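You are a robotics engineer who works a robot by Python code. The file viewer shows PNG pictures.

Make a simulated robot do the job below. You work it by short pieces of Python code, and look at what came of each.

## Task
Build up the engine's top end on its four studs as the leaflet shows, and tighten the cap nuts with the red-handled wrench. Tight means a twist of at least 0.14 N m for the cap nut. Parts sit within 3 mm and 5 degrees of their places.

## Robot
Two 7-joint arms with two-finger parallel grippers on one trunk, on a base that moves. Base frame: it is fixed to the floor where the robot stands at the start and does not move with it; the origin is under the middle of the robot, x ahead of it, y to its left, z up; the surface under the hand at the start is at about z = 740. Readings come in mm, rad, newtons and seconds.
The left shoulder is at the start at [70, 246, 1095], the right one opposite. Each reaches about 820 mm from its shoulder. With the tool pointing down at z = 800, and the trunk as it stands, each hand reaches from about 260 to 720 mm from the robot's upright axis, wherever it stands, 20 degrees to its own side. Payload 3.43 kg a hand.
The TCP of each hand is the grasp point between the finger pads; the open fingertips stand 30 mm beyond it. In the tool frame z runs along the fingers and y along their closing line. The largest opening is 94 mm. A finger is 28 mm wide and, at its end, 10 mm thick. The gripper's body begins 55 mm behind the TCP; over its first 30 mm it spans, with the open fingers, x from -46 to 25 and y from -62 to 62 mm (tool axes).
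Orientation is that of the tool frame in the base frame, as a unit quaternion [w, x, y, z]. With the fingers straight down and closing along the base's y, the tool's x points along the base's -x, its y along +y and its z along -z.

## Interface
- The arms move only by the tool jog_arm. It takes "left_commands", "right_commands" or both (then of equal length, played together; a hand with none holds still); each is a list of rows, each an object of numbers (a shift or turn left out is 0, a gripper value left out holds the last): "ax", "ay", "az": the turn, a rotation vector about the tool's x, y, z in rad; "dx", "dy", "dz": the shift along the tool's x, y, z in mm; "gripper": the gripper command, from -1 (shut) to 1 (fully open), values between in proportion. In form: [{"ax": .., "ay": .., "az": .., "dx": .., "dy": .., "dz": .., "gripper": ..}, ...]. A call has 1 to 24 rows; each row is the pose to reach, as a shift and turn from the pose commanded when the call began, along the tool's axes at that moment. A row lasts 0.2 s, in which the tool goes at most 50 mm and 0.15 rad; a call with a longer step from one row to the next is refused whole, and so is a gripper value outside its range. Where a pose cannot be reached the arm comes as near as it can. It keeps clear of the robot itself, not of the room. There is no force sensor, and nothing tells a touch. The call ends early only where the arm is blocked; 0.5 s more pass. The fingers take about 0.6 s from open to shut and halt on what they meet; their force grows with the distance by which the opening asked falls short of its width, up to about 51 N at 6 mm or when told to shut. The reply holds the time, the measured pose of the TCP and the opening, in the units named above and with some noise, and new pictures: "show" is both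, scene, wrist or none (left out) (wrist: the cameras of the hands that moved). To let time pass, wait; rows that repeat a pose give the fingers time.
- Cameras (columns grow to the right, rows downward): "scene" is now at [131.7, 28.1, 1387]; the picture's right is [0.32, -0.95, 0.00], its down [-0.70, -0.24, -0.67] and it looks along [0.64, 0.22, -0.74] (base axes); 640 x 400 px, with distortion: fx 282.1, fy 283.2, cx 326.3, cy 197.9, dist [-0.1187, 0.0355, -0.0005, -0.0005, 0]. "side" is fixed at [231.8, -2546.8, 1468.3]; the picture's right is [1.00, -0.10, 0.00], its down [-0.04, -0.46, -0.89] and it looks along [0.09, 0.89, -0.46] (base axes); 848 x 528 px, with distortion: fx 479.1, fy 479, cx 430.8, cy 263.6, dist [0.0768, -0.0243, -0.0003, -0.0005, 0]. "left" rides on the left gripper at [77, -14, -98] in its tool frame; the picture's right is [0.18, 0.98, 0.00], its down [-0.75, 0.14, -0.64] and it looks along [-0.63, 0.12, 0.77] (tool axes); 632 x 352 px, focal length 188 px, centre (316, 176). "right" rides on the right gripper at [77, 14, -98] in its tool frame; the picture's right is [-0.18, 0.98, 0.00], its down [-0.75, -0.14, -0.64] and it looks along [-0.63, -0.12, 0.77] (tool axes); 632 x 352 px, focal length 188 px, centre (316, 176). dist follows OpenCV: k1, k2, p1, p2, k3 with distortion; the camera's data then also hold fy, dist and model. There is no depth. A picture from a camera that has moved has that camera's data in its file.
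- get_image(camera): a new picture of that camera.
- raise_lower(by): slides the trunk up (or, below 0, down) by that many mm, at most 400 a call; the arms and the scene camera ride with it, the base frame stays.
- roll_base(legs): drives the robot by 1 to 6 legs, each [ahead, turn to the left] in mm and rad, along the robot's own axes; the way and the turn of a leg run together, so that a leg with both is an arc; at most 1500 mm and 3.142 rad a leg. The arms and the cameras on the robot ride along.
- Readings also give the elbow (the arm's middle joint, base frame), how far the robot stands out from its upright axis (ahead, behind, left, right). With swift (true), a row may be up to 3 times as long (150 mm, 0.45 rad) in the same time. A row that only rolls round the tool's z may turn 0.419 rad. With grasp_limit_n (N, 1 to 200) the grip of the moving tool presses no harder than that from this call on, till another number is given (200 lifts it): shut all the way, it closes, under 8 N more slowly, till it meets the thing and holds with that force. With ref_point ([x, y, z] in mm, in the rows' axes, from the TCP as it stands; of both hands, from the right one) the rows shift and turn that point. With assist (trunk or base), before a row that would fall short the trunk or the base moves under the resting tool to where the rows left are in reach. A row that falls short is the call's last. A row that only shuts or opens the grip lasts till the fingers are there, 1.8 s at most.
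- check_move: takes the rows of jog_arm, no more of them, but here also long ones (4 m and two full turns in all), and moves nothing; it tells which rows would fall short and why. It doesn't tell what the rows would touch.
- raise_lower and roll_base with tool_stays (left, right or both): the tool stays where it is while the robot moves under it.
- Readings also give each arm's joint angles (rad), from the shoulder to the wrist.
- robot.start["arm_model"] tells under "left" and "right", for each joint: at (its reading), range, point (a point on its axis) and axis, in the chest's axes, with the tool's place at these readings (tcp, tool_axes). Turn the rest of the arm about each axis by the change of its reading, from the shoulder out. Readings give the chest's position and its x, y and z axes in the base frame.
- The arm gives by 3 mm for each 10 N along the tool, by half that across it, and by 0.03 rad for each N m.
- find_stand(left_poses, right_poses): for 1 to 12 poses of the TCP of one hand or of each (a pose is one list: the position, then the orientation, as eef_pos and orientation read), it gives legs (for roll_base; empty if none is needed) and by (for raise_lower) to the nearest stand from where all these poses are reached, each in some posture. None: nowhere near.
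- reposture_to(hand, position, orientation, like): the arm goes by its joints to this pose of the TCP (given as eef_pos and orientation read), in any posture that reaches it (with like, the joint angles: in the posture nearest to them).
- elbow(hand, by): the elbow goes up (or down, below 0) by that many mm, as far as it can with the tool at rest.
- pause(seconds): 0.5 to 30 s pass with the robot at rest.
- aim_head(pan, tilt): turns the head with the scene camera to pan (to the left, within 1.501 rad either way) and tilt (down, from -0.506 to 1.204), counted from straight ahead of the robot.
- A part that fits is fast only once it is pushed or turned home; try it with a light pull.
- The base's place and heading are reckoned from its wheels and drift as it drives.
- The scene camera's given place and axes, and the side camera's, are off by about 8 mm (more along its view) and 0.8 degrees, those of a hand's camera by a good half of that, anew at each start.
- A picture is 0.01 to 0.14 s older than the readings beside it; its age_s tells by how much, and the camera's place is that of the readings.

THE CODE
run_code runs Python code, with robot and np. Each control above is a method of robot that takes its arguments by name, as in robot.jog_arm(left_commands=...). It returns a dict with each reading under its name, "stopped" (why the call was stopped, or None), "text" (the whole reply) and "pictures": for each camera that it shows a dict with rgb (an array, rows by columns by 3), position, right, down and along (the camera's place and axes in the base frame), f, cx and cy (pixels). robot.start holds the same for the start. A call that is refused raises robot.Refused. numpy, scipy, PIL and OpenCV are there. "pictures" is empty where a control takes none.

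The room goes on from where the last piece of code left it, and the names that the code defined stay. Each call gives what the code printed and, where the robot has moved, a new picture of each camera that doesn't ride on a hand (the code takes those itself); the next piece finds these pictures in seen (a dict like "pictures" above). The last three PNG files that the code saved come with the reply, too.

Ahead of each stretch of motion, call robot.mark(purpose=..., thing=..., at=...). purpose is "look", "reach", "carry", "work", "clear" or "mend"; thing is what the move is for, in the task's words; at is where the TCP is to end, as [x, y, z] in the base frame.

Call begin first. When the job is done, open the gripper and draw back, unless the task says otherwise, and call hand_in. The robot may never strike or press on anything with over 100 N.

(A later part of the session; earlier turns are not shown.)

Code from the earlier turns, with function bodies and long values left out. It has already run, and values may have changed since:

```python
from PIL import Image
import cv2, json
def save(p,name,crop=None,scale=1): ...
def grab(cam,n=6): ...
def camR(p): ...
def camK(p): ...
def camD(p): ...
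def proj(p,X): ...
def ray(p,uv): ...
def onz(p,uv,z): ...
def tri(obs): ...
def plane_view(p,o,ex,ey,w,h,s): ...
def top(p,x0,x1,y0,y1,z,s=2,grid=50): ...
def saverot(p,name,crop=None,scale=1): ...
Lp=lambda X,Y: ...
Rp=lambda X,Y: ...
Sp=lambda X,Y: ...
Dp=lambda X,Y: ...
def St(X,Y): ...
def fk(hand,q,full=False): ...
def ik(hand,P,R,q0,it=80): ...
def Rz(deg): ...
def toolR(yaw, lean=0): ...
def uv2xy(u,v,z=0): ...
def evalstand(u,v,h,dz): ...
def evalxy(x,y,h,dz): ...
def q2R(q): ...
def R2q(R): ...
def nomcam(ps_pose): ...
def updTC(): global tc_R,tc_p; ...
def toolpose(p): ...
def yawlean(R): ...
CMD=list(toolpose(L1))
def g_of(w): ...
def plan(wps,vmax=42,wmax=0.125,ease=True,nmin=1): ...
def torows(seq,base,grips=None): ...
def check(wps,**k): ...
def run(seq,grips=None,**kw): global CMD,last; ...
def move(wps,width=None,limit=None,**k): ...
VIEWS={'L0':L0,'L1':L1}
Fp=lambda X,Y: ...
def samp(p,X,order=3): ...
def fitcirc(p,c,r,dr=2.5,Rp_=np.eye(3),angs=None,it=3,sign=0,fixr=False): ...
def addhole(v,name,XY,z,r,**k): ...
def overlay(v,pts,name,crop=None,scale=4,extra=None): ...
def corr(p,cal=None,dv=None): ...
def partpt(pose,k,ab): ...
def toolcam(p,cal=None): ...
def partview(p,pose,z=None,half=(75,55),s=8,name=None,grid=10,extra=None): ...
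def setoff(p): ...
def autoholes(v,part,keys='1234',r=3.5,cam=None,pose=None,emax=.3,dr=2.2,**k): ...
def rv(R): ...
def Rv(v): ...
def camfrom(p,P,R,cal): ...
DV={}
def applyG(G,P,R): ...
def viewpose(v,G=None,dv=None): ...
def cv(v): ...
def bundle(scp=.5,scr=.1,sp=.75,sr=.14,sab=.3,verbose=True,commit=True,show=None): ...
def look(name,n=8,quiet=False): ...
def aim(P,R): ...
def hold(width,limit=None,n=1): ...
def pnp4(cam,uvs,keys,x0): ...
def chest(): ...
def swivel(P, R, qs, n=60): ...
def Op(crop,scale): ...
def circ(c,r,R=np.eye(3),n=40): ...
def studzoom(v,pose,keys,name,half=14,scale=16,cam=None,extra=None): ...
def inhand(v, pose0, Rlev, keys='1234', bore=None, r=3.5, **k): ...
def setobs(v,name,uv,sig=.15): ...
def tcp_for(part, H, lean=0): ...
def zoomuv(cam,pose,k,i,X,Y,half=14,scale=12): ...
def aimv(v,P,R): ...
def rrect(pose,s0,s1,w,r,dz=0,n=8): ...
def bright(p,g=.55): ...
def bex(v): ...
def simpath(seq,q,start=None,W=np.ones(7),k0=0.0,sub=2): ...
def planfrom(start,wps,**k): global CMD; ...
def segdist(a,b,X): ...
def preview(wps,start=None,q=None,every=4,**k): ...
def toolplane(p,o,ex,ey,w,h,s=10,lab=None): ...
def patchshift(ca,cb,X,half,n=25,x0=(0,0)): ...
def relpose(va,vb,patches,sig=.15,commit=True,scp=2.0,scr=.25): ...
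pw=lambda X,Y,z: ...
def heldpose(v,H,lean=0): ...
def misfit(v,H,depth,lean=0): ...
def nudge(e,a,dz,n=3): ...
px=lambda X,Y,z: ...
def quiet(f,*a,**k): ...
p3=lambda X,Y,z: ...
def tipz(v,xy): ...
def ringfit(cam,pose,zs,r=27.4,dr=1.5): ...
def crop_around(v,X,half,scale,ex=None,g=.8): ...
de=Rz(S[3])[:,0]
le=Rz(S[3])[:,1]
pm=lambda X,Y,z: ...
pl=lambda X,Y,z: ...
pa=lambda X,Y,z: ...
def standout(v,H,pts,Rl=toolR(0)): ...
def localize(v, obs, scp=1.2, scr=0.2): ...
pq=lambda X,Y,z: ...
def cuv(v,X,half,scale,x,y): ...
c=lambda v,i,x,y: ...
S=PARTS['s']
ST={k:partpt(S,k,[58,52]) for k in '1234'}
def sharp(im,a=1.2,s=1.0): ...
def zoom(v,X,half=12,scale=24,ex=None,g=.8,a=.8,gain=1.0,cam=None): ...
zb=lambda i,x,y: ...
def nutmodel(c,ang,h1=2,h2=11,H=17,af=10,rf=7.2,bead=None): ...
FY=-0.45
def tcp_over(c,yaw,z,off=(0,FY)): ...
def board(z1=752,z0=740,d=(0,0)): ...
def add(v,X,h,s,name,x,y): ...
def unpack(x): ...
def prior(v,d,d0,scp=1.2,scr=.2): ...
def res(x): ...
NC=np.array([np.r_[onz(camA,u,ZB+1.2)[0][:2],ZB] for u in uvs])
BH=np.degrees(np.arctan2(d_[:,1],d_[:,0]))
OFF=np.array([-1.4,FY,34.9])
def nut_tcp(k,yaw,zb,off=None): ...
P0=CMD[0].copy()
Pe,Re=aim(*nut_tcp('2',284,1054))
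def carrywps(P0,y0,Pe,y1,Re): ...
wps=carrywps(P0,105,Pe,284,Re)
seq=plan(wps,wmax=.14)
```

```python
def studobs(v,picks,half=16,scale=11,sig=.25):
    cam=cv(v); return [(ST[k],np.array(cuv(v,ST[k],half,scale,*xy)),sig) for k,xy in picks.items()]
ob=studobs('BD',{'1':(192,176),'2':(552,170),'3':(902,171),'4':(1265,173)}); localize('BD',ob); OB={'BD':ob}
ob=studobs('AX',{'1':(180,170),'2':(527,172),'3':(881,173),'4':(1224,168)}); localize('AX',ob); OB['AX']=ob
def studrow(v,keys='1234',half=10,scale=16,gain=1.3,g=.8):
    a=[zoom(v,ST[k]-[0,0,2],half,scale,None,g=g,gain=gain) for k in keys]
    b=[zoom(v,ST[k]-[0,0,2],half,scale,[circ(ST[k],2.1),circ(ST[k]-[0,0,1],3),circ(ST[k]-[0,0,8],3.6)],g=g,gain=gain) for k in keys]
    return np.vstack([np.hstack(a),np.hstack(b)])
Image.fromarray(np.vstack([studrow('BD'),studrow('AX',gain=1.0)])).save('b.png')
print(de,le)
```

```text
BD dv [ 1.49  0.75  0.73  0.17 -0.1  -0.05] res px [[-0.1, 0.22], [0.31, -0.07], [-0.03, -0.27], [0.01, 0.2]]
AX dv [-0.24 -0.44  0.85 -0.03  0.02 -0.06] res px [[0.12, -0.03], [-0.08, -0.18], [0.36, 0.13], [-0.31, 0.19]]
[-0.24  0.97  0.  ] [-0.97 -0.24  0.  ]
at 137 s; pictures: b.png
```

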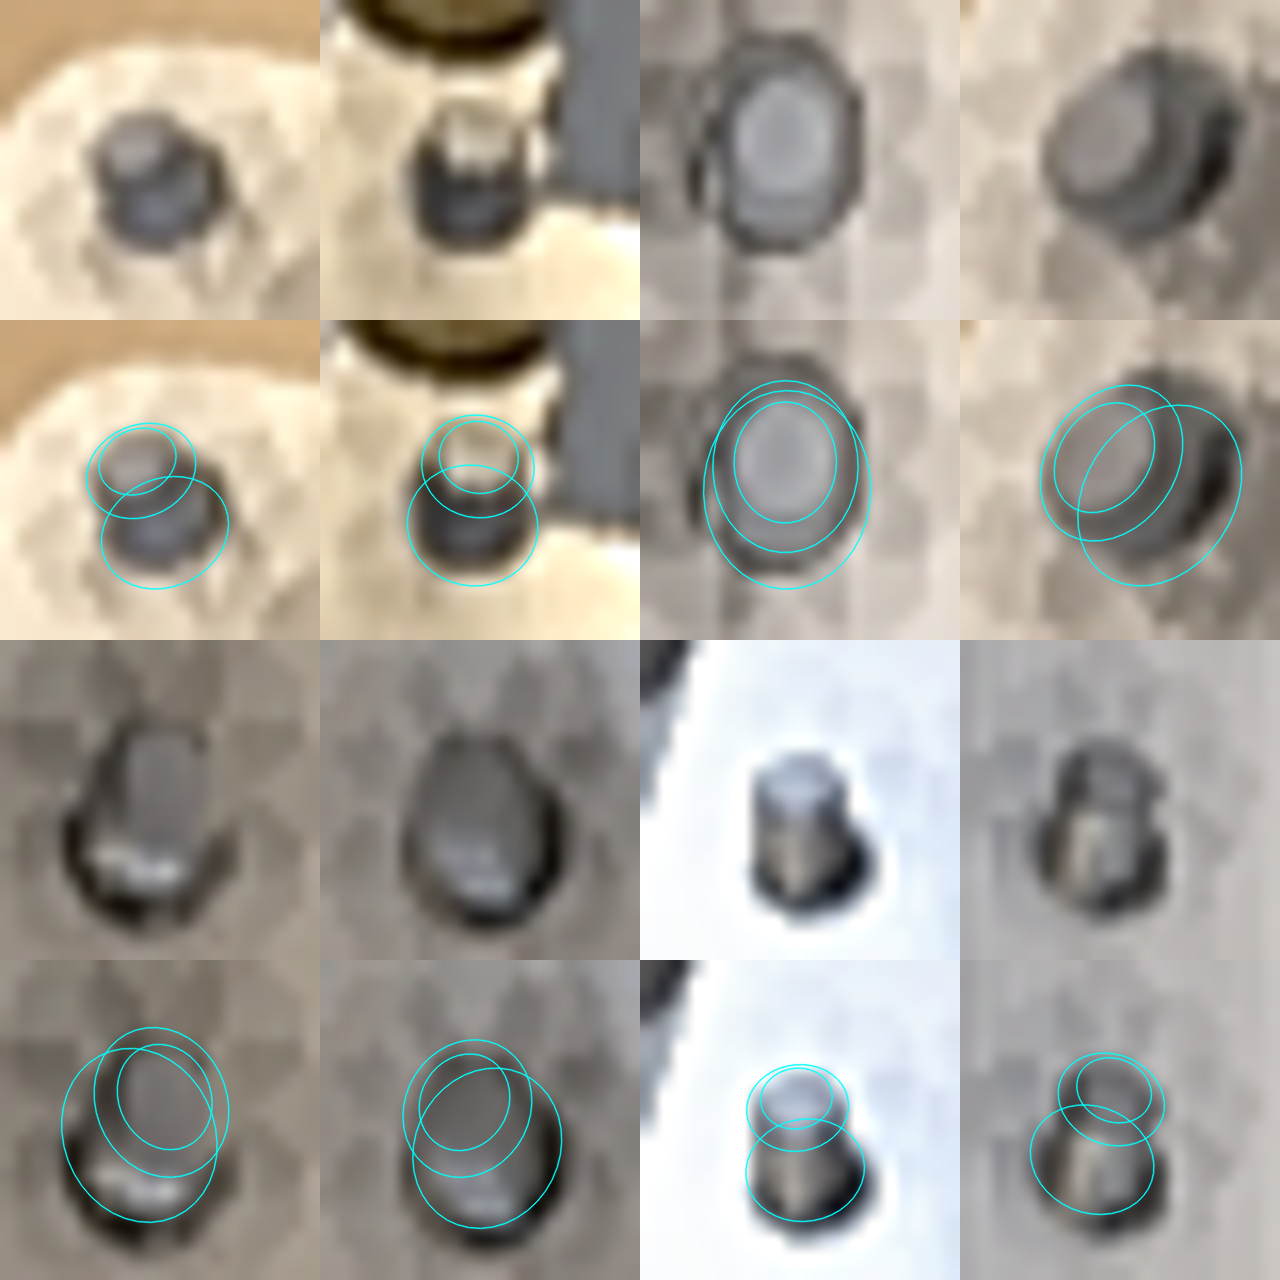

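```python
C0=np.array(S[:3]); 
def pv(v,z,s=6): return plane_view(cv(v),np.r_[(C0-de*45+le*42)[:2],z],de,-le,120,84,s)
for z in np.arange(1031,1042,1.):
    a=pv('AX',z).astype(float).mean(2); b=pv('BD',z).astype(float).mean(2)
    hp=lambda a:(a-cv2.GaussianBlur(a,(0,0),8))[(42-9)*6:(42+9)*6,45*6:85*6].mean(1)
    print(z,round(np.corrcoef(hp(a),hp(b))[0,1],2),end=' | ')
Image.fromarray(np.vstack([np.hstack([pv(v,z) for v in ('AX','BD')]) for z in (1036,1028)])).save('b.png')
```

```text
1031.0 0.2 | 1032.0 0.49 | 1033.0 0.69 | 1034.0 0.66 | 1035.0 0.39 | 1036.0 -0.05 | 1037.0 -0.46 | 1038.0 -0.63 | 1039.0 -0.46 | 1040.0 -0.06 | 1041.0 0.33 |
at 137 s; pictures: b.png
```

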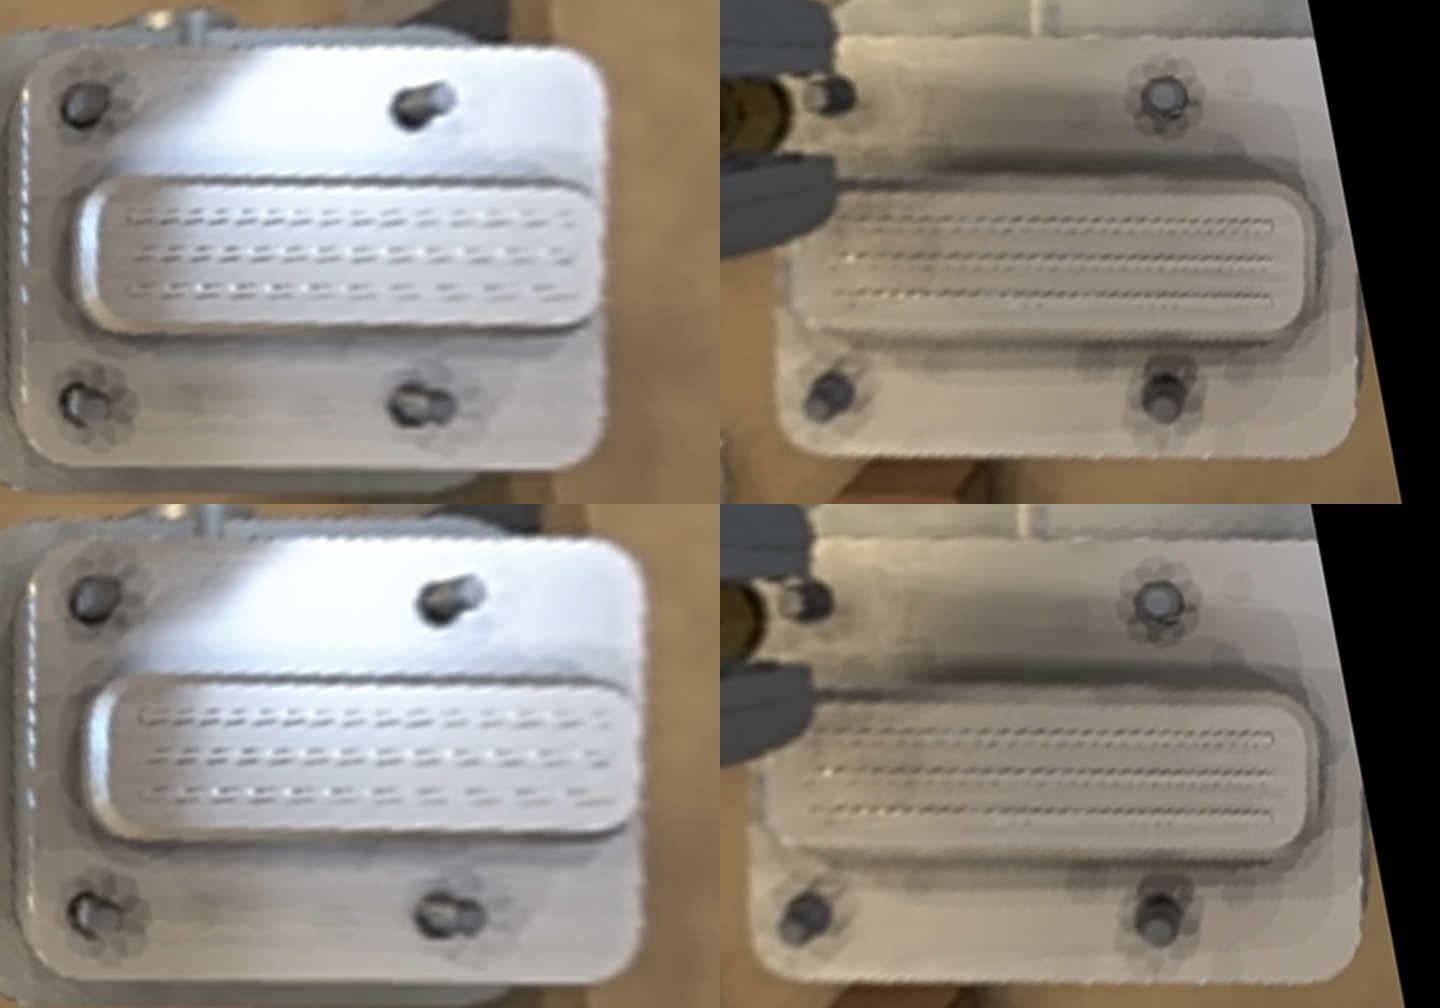

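```python
def heldview(v,off,half=15,scale=18,g=.6,gain=1.5):
    P,R=viewpose(v); c=P+R@off; yaw=np.degrees(np.arctan2(-R[1,0],-R[0,0]))
    ex=nutmodel(c,yaw-90,rf=6.8,h2=12,H=18)[:1]+[circ(c,6.8),circ(c+[0,0,13.5],4.6,np.array([cv(v)['right'],cv(v)['down'],cv(v)['along']]).T)]+nutmodel(c,yaw-90,rf=6.8,h2=12,H=18)[2:3]
    return np.vstack([zoom(v,c+[0,0,7],half,scale,None,g=g,gain=gain),zoom(v,c+[0,0,7],half,scale,ex,g=g,gain=gain)])
DV['BC']=DV['BB'].copy()
Image.fromarray(np.hstack([heldview(v,OFF) for v in ('BB','BC','BD')])).save('b.png')
```

```text
at 137 s; pictures: b.png
```

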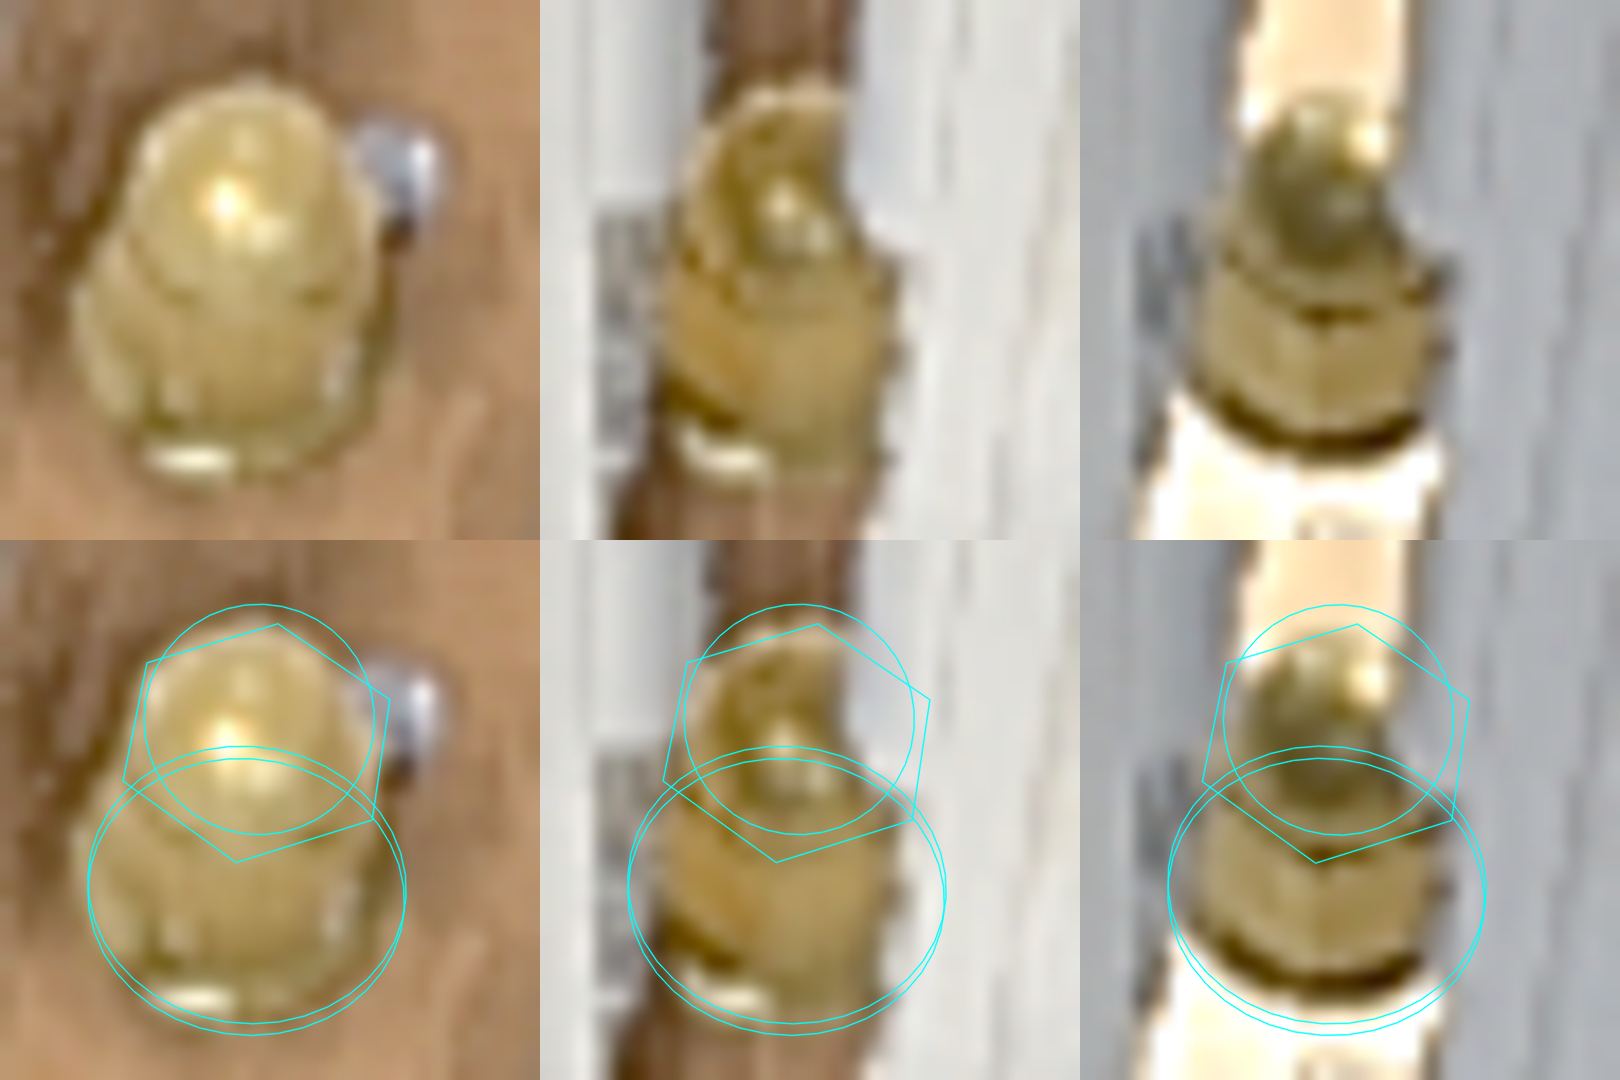

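```python
OFF=np.array([-1.5,-0.2,34.9])
Pt,Rt=nut_tcp('1',181,1053.5)
Pc,Rc_=aim(Pt-[1.0,-0.6,0.8],Rt)
robot.mark(purpose='carry',thing='first cap nut',at=nut_tcp('1',181,1031)[0].tolist())
seq=plan([(CMD[0]*.35+Pc*.65+[0,0,4],toolR(215)),(Pc,Rc_)],wmax=.14); print(len(seq))
run(seq)
look('BE',16); saverot(VIEWS['BE'],'a.png',None,2.2)
DV['BE']=np.array([1.0,-0.6,0.8,0,0,0])
Image.fromarray(studrow('BE')).save('b.png')
```

```text
14
BE t 140.5 TCP [ 614.05  441.45 1086.81] yaw/lean/roll [-178.89    0.03   -0.07] | meas-cmd [ 0.21  0.83 -0.88] [0.13 0.02 0.1 ] | read-cam [ 2.85 -1.45  0.69] w 9.5
   q [1.436, 2.15, 1.95, 1.998, 0.956, 2.229, -0.593] elbow [290.6, 472.0, 1203.5] chest [202.2, -30.2, 1173.5] base [202.7, -30.2, -0.3]
at 141 s; pictures: scene, side, a.png, b.png
```

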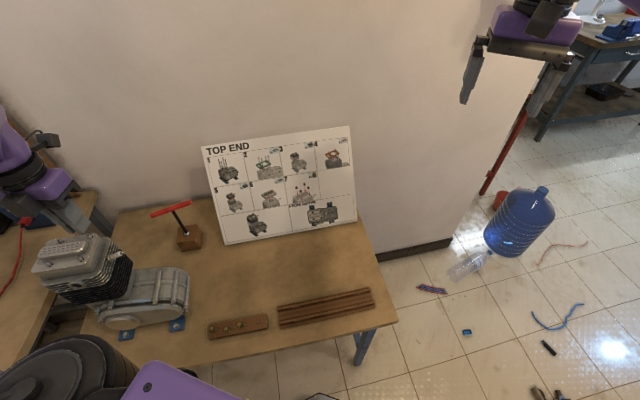

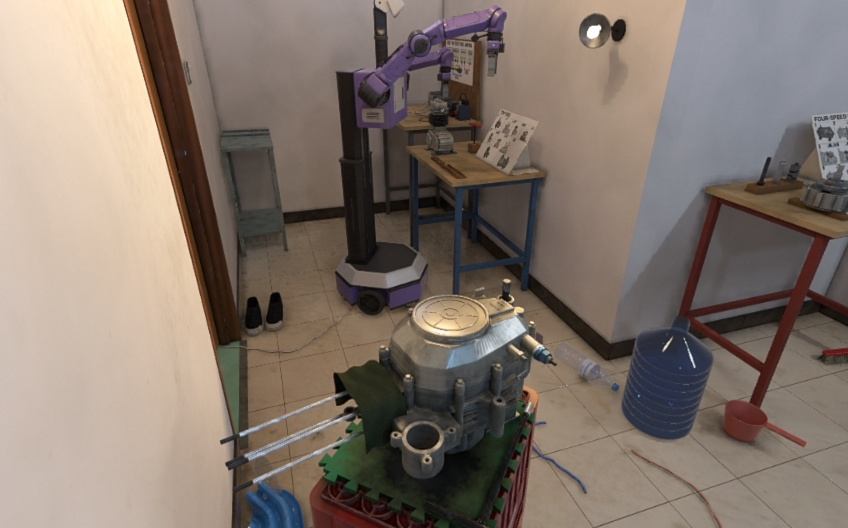

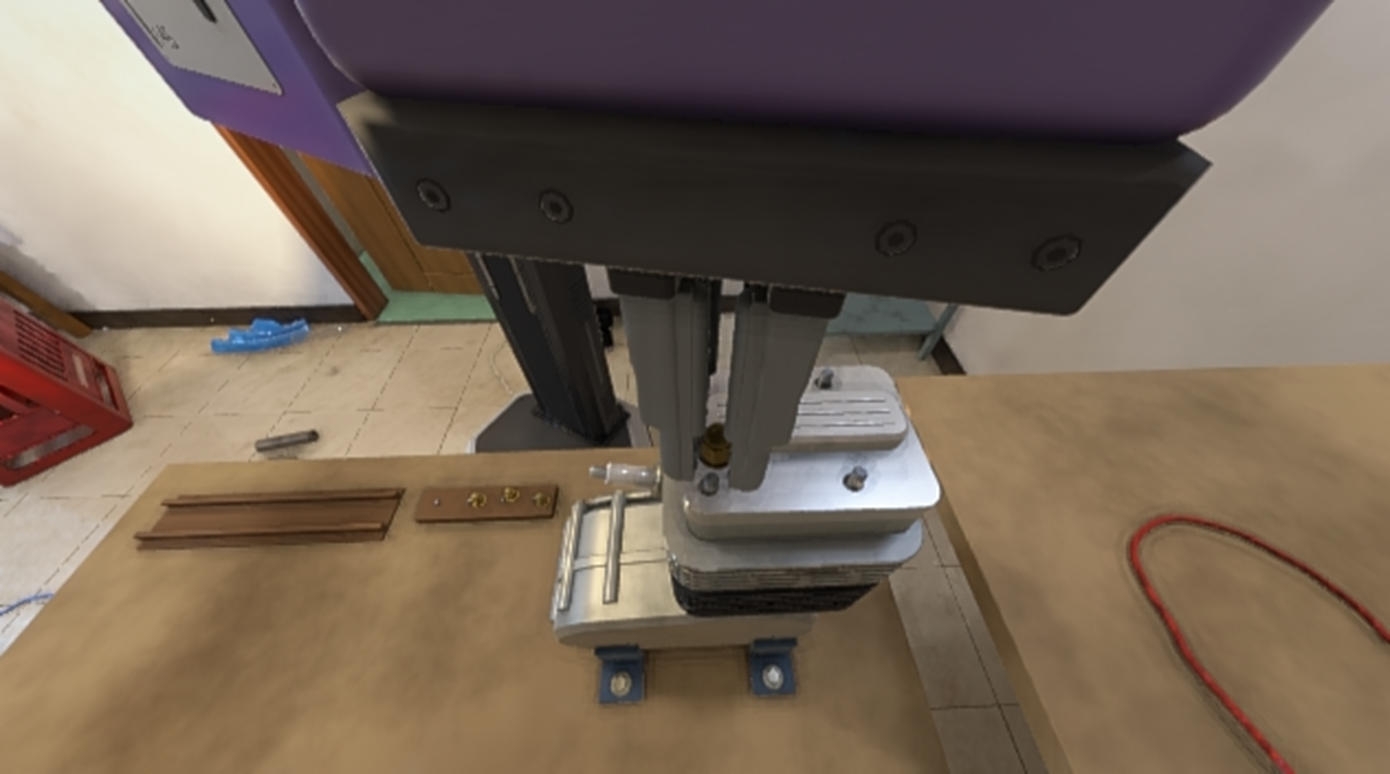

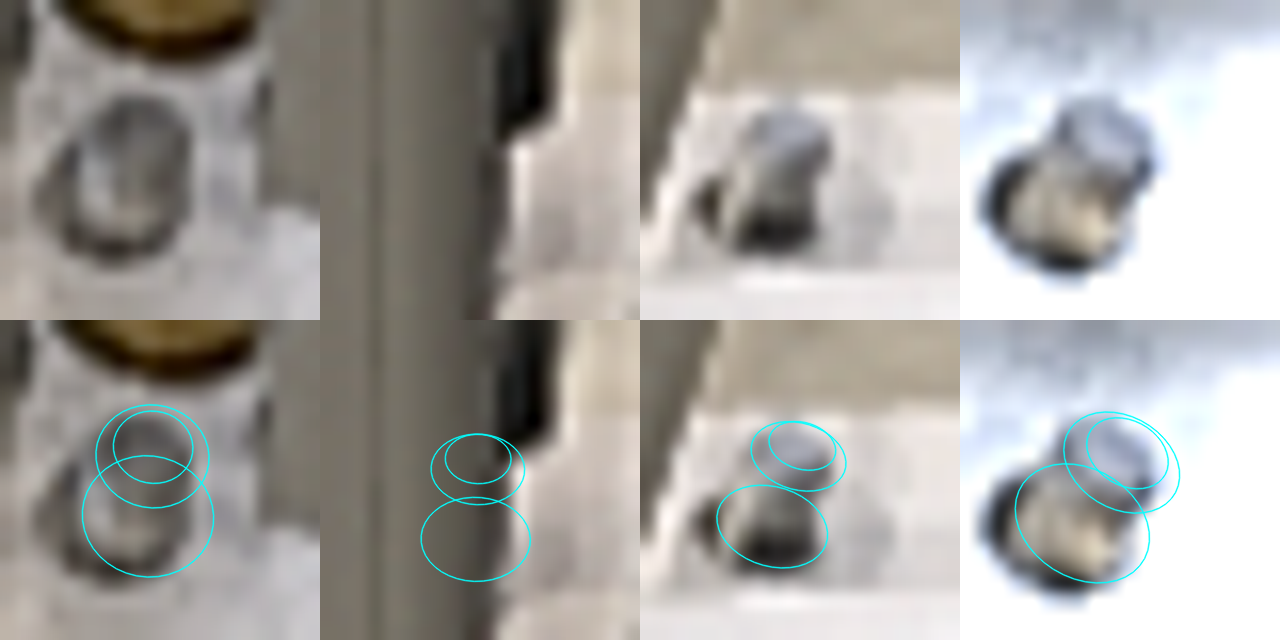

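```python
def rowobs(v,picks,half=10,scale=16,sig=.25):
    return [(ST[k],np.array(cuv(v,ST[k]-[0,0,2],half,scale,*xy)),sig) for k,xy in picks.items()]
ob=rowobs('BE',{'1':(138,133),'3':(790,130),'4':(1108,136)}); OB['BE']=ob; localize('BE',ob)
Image.fromarray(studrow('BE','134')).save('a.png')
def nutnow(v,k,off=None):
    P,R=viewpose(v); c=P+R@(OFF if off is None else off); print(v,'nut bottom - stud tip',c-ST[k],'tilt',np.degrees(R[:2,2])); return c-ST[k]
nutnow('BE','1')
```

```text
BE dv [ 0.49  0.31  0.7  -0.   -0.03  0.13] res px [[0.24, 0.15], [-0.02, 0.09], [-0.2, -0.16]]
BE nut bottom - stud tip [-0.5   0.91 17.16] tilt [ 0.03 -0.  ]
at 141 s; pictures: a.png
```

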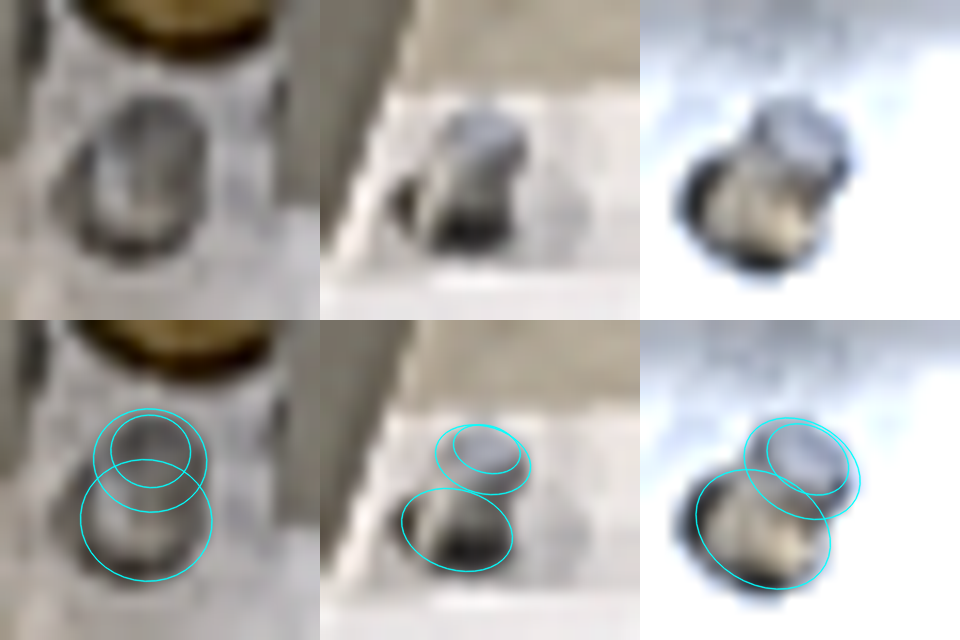

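```python
Pc,Rc_=aimv('BE',*nut_tcp('1',181,1037.2))
move([(Pc+[0,0,6],Rc_),(Pc,Rc_)],vmax=9)
look('BF',16); DV['BF']=DV['BE'].copy(); saverot(VIEWS['BF'],'a.png',None,2.2)
sp=lambda s,l,z:np.r_[(C0+de*s+le*l)[:2],z]
feet=[onz(cv('BE'),Fp(620,685),749)[0],onz(cv('BE'),Fp(772,678),749)[0]]; print(feet)
pat=[(sp(58,-29,1028.5),9),(sp(48,0,1040),8),(ST['4']-[0,0,1],3.5),(feet[0],22),(feet[1],22),(np.r_[NC[2][:2],755],30)]
relpose('BE','BF',pat); nutnow('BF','1')
Image.fromarray(studrow('BF','134')).save('b.png')
```

```text
BF t 141.8 TCP [ 614.53  441.17 1069.7 ] yaw/lean/roll [-179.26   -0.04   -0.08] | meas-cmd [ 0.17  1.47 -1.8 ] [ 0.14  0.05 -0.14] | read-cam [ 1.57 -2.17  1.2 ] w 9.5
   q [1.466, 2.155, 1.885, 2.016, 0.958, 2.178, -0.565] elbow [287.4, 471.9, 1198.5] chest [202.1, -30.3, 1173.5] base [202.7, -30.2, -0.3]
[array([672.93, 379.92, 749.  ]), array([642.14, 505.73, 749.  ])]
   [ 597.  525. 1028.] shift [-0.39  0.41] e 0.18
   [ 571.  508. 1040.] shift [-0.49  0.38] e 0.49
   [ 601.  496. 1035.] shift [-0.43  0.37] e 0.24
   [673. 380. 749.] shift [0.05 0.66] e 0.17
   [642. 506. 749.] shift [-0.27  0.58] e 0.16
   [535. 212. 755.] shift [ 0.72 -0.66] e 0.39
BF dv [ 0.21  0.14  0.13 -0.03 -0.08 -0.06] +- [0.25 0.18 0.25 0.04 0.05 0.06] res px [0.1  0.1  0.09 0.18 0.06 0.18]
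BF nut bottom - stud tip [-0.25 -0.18  0.4 ] tilt [ 0.04 -0.02]
at 142 s; pictures: scene, side, a.png, b.png
```

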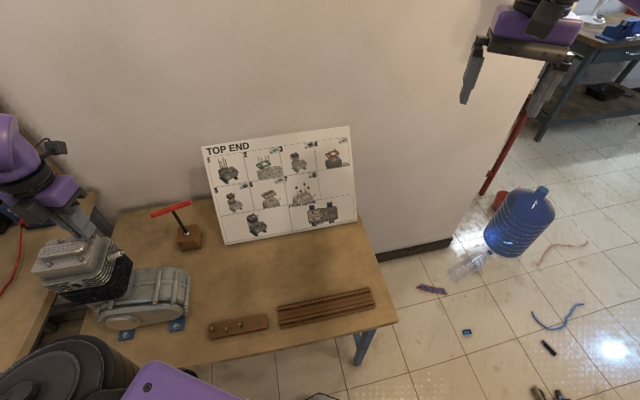

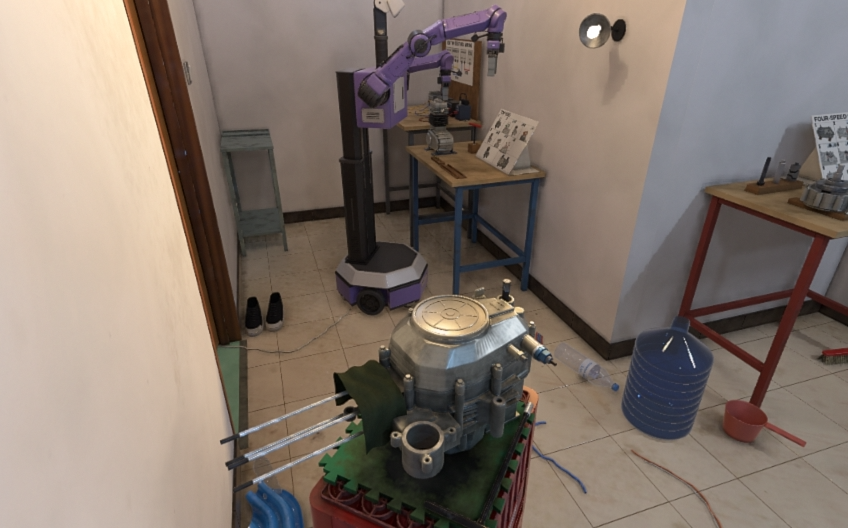

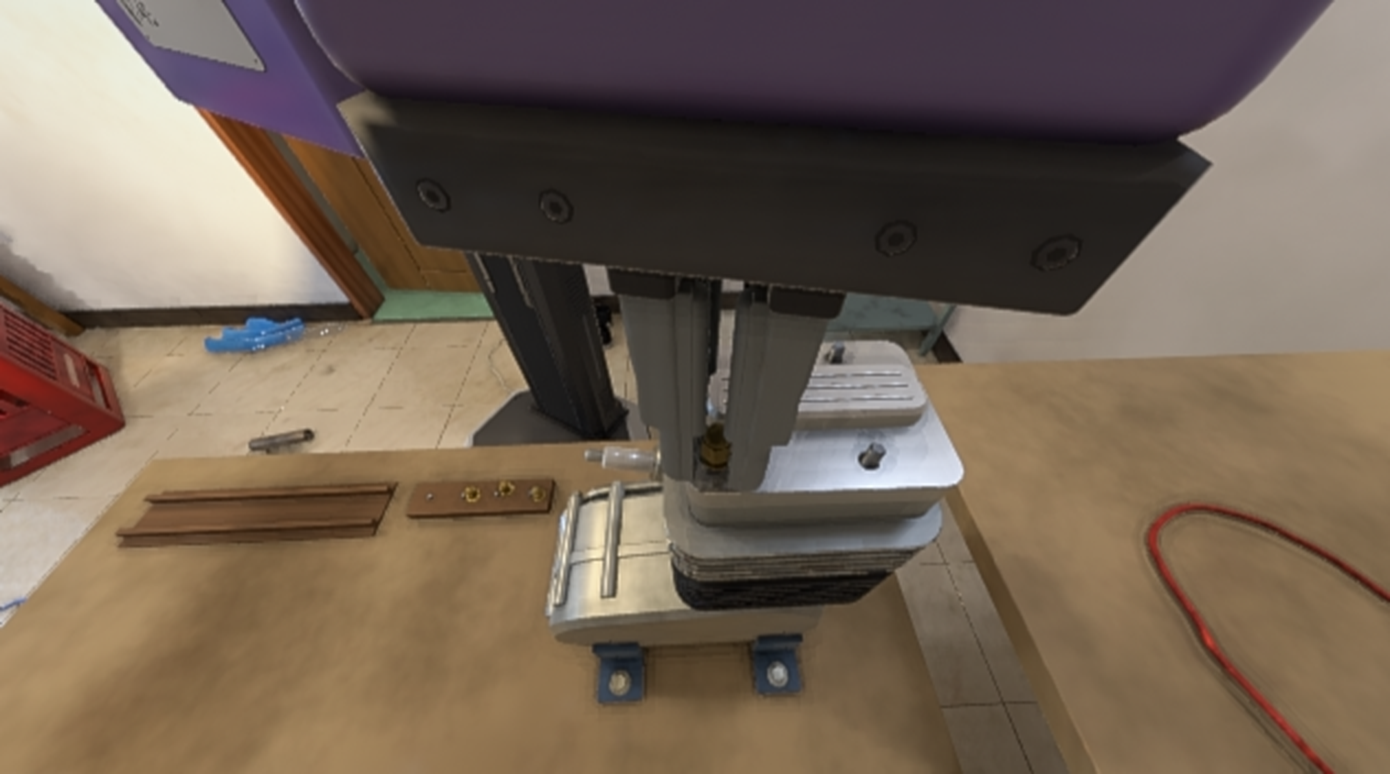

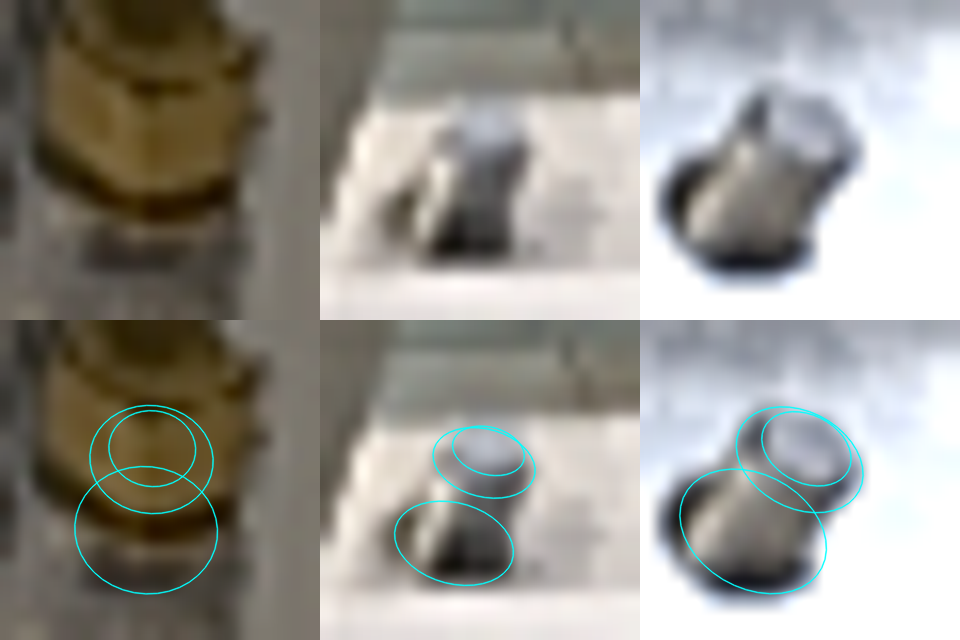

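```python
Pc,Rc_=aimv('BF',*nut_tcp('1',181,1032.1))
run([((CMD[0]+Pc)/2,Rc_),(Pc,Rc_)])
look('BG',16); DV['BG']=DV['BF'].copy()
relpose('BF','BG',pat); nutnow('BG','1')
Image.fromarray(np.hstack([heldview(v,OFF,18,14) for v in ('BF','BG')])).save('b.png')
```

```text
BG t 142.6 TCP [ 614.4   440.38 1066.25] yaw/lean/roll [-178.85    0.     -0.06] | meas-cmd [-0.24  0.51 -0.71] [ 0.09 -0.03  0.07] | read-cam [ 1.7  -0.88 -0.05] w 9.6
   q [1.475, 2.157, 1.869, 2.021, 0.958, 2.168, -0.552] elbow [285.0, 470.0, 1195.0] chest [202.2, -30.0, 1173.5] base [202.7, -30.2, -0.3]
   [ 597.  525. 1028.] shift [0.67 0.03] e 0.07
   [ 571.  508. 1040.] shift [0.56 0.12] e 0.38
   [ 601.  496. 1035.] shift [0.65 0.19] e 0.18
   [673. 380. 749.] shift [0.05 0.5 ] e 0.16
   [642. 506. 749.] shift [0.22 0.02] e 0.15
   [535. 212. 755.] shift [-0.25  1.14] e 0.33
BG dv [-0.07  0.    0.46 -0.08 -0.11  0.08] +- [0.25 0.18 0.24 0.04 0.05 0.06] res px [0.06 0.12 0.16 0.11 0.18 0.1 ]
BG nut bottom - stud tip [-0.26 -0.17 -3.81] tilt [ 0.03 -0.05]
at 143 s; pictures: scene, side, b.png
```

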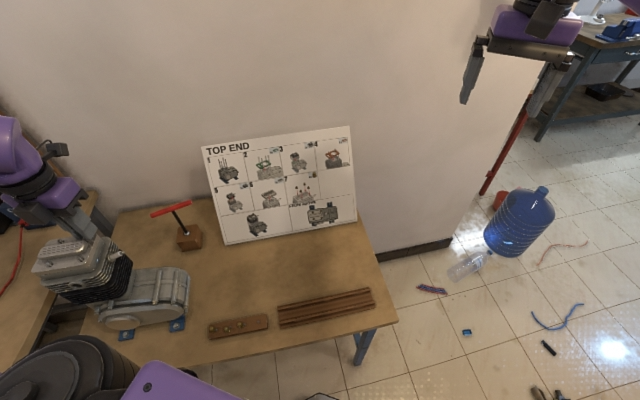

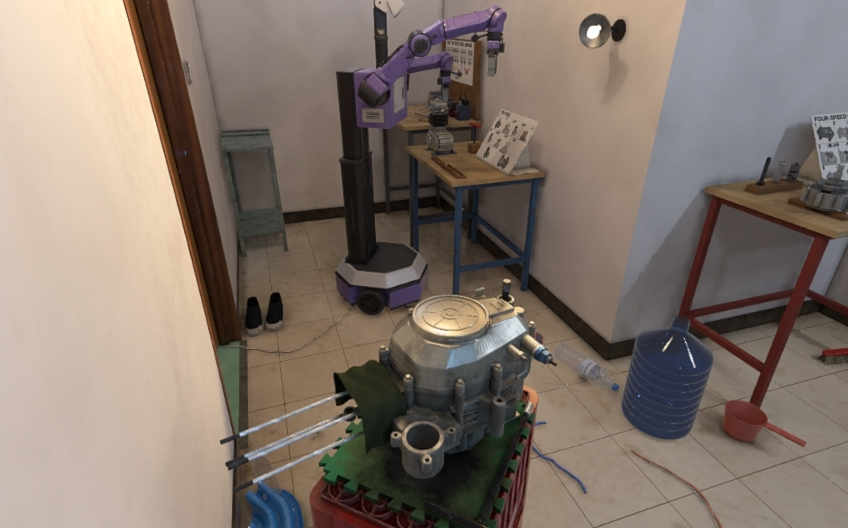

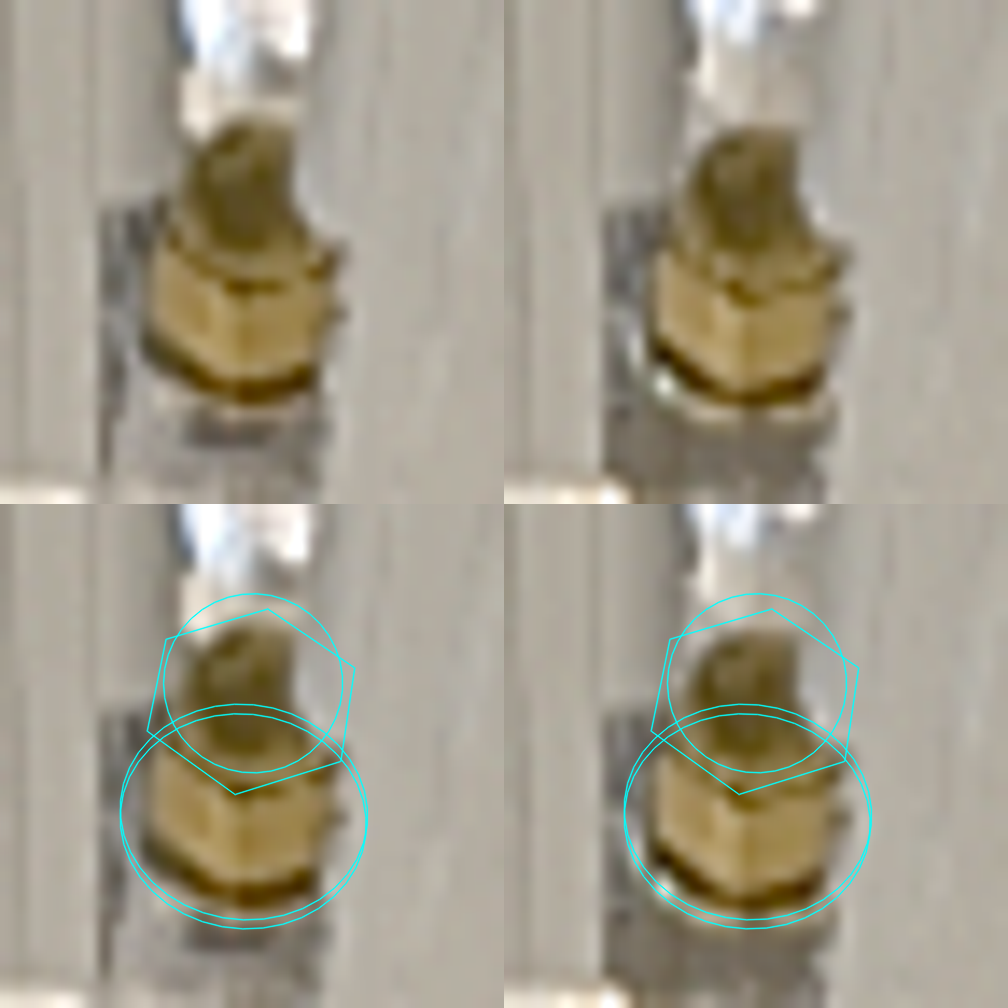

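```python
Pc=CMD[0]-[0,0,4.0]; Rc_=CMD[1].copy()
run([((CMD[0]+Pc)/2,Rc_),(Pc,Rc_)])
look('BH',16); DV['BH']=DV['BG'].copy()
relpose('BG','BH',pat,scp=3); nutnow('BH','1')
Image.fromarray(np.hstack([heldview(v,OFF,18,14) for v in ('BG','BH')])).save('b.png')
```

```text
BH t 143.4 TCP [ 614.59  439.59 1065.68] yaw/lean/roll [-179.04    0.31   -0.25] | meas-cmd [-0.06 -0.27  2.73] [ 0.29 -0.33 -0.11] | read-cam [ 1.41 -0.19  0.52] w 9.5
   q [1.478, 2.159, 1.864, 2.023, 0.958, 2.161, -0.552] elbow [288.6, 471.5, 1194.2] chest [200.9, -30.0, 1173.9] base [202.7, -30.3, -0.3]
   [ 597.  525. 1028.] shift [ 2.6  -2.47] e 0.04
   [ 571.  508. 1040.] shift [ 0.83 -2.44] e 0.94
   [ 601.  496. 1035.] shift [ 2.83 -1.61] e 0.15
   [673. 380. 749.] shift [-1.23  0.06] e 0.13
   [642. 506. 749.] shift [-0.78 -1.08] e 0.15
   [535. 212. 755.] shift [0.1  1.15] e 0.25
BH dv [-0.18  0.01  4.36  0.04 -0.36  0.04] +- [0.26 0.2  0.28 0.05 0.05 0.05] res px [0.11 0.12 0.1  0.1  0.02]
BH nut bottom - stud tip [-0.22 -0.09 -3.92] tilt [0.29 0.06]
at 143 s; pictures: scene, side, b.png
```

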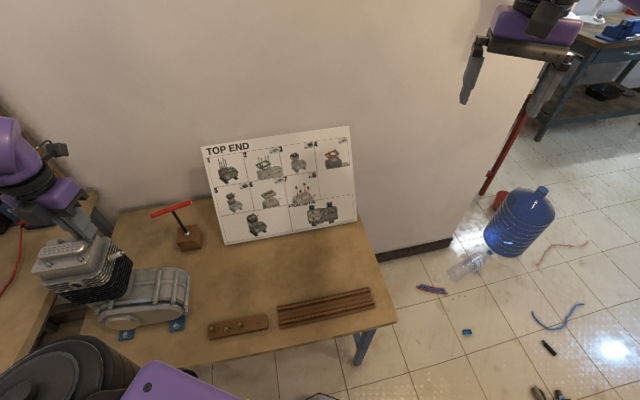

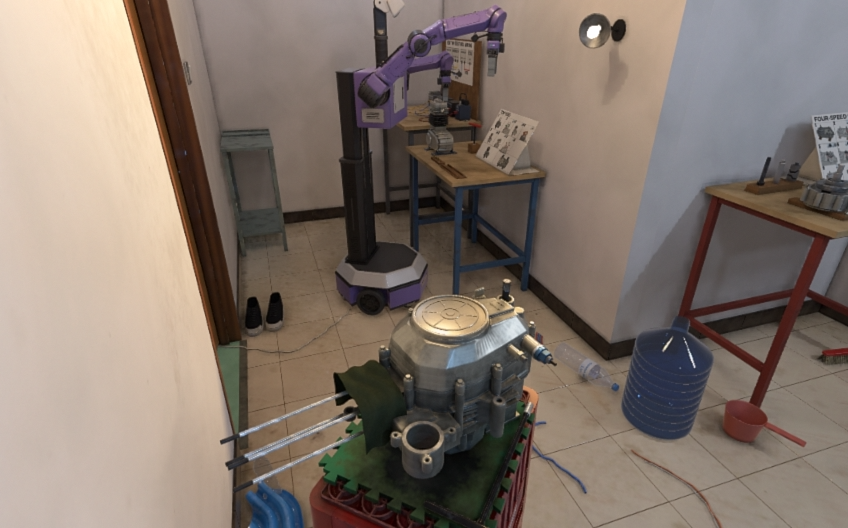

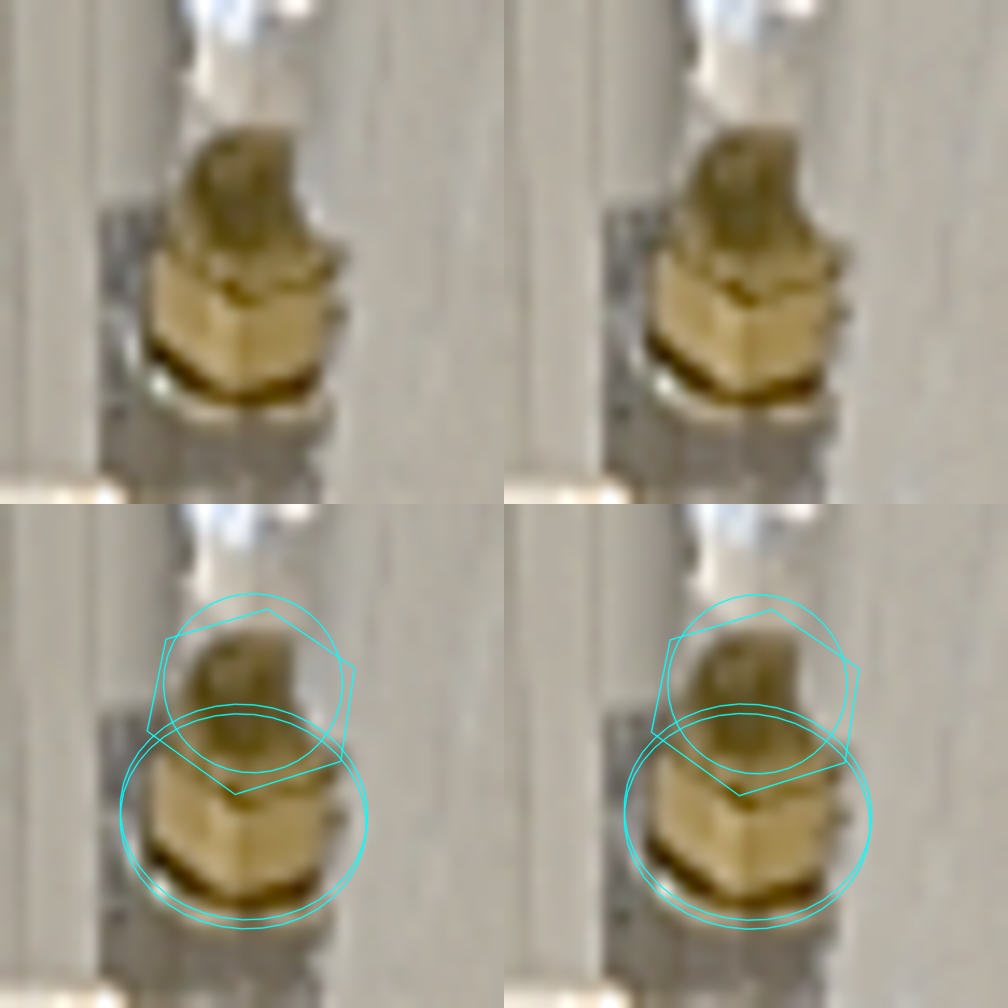

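```python
P=CMD[0].copy();R=CMD[1].copy()
robot.mark(purpose='clear',thing='first cap nut',at=(P+[0,0,34]).tolist())
run([(P+[0,0,dz],R) for dz in (3.8,4,4,14,34)],[g_of(9.),g_of(20),g_of(22),g_of(26),g_of(26)])
look('BI',16); DV['BI']=DV['BE'].copy()
relpose('BE','BI',pat); saverot(VIEWS['BI'],'a.png',None,2.2)
def nutrow(v,k,zs,ang,half=15,scale=14,g=.7,gain=1.3):
    X=ST[k]-[0,0,0]
    return np.hstack([zoom(v,X,half,scale,None,g=g,gain=gain)]+[zoom(v,X,half,scale,nutmodel(np.r_[X[:2],z],ang,rf=6.8,h2=12,H=17)[2:3]+[circ(np.r_[X[:2],z],6.8)],g=g,gain=gain) for z in zs])
Image.fromarray(nutrow('BI','1',(1032.3,1030),91)).save('b.png')
```

```text
BI t 145.1 TCP [ 614.1   440.97 1097.17] yaw/lean/roll [-178.86   -0.17   -0.11] | meas-cmd [-0.54  1.11  0.21] [0.14 0.15 0.07] | read-cam [ 2.7  -1.27  0.43] w 26.5
   q [1.424, 2.142, 1.984, 1.988, 0.941, 2.271, -0.616] elbow [292.1, 469.5, 1204.6] chest [200.8, -28.9, 1174.0] base [202.7, -30.2, -0.3]
   [ 597.  525. 1028.] shift [ 1.3 -0.2] e 0.17
   [ 571.  508. 1040.] shift [-0.9  -0.32] e 0.88
   [ 601.  496. 1035.] shift [ 1.39 -0.17] e 0.16
   [673. 380. 749.] shift [1.72 0.04] e 0.21
   [642. 506. 749.] shift [ 1.66 -0.38] e 0.18
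   [535. 212. 755.] shift [ 2.02 -0.54] e 0.33
BI dv [-0.58  0.3   0.95  0.05  0.07  0.08] +- [0.27 0.21 0.33 0.05 0.05 0.06] res px [0.05 0.06 0.14 0.05 0.13]
at 145 s; pictures: scene, side, a.png, b.png
```

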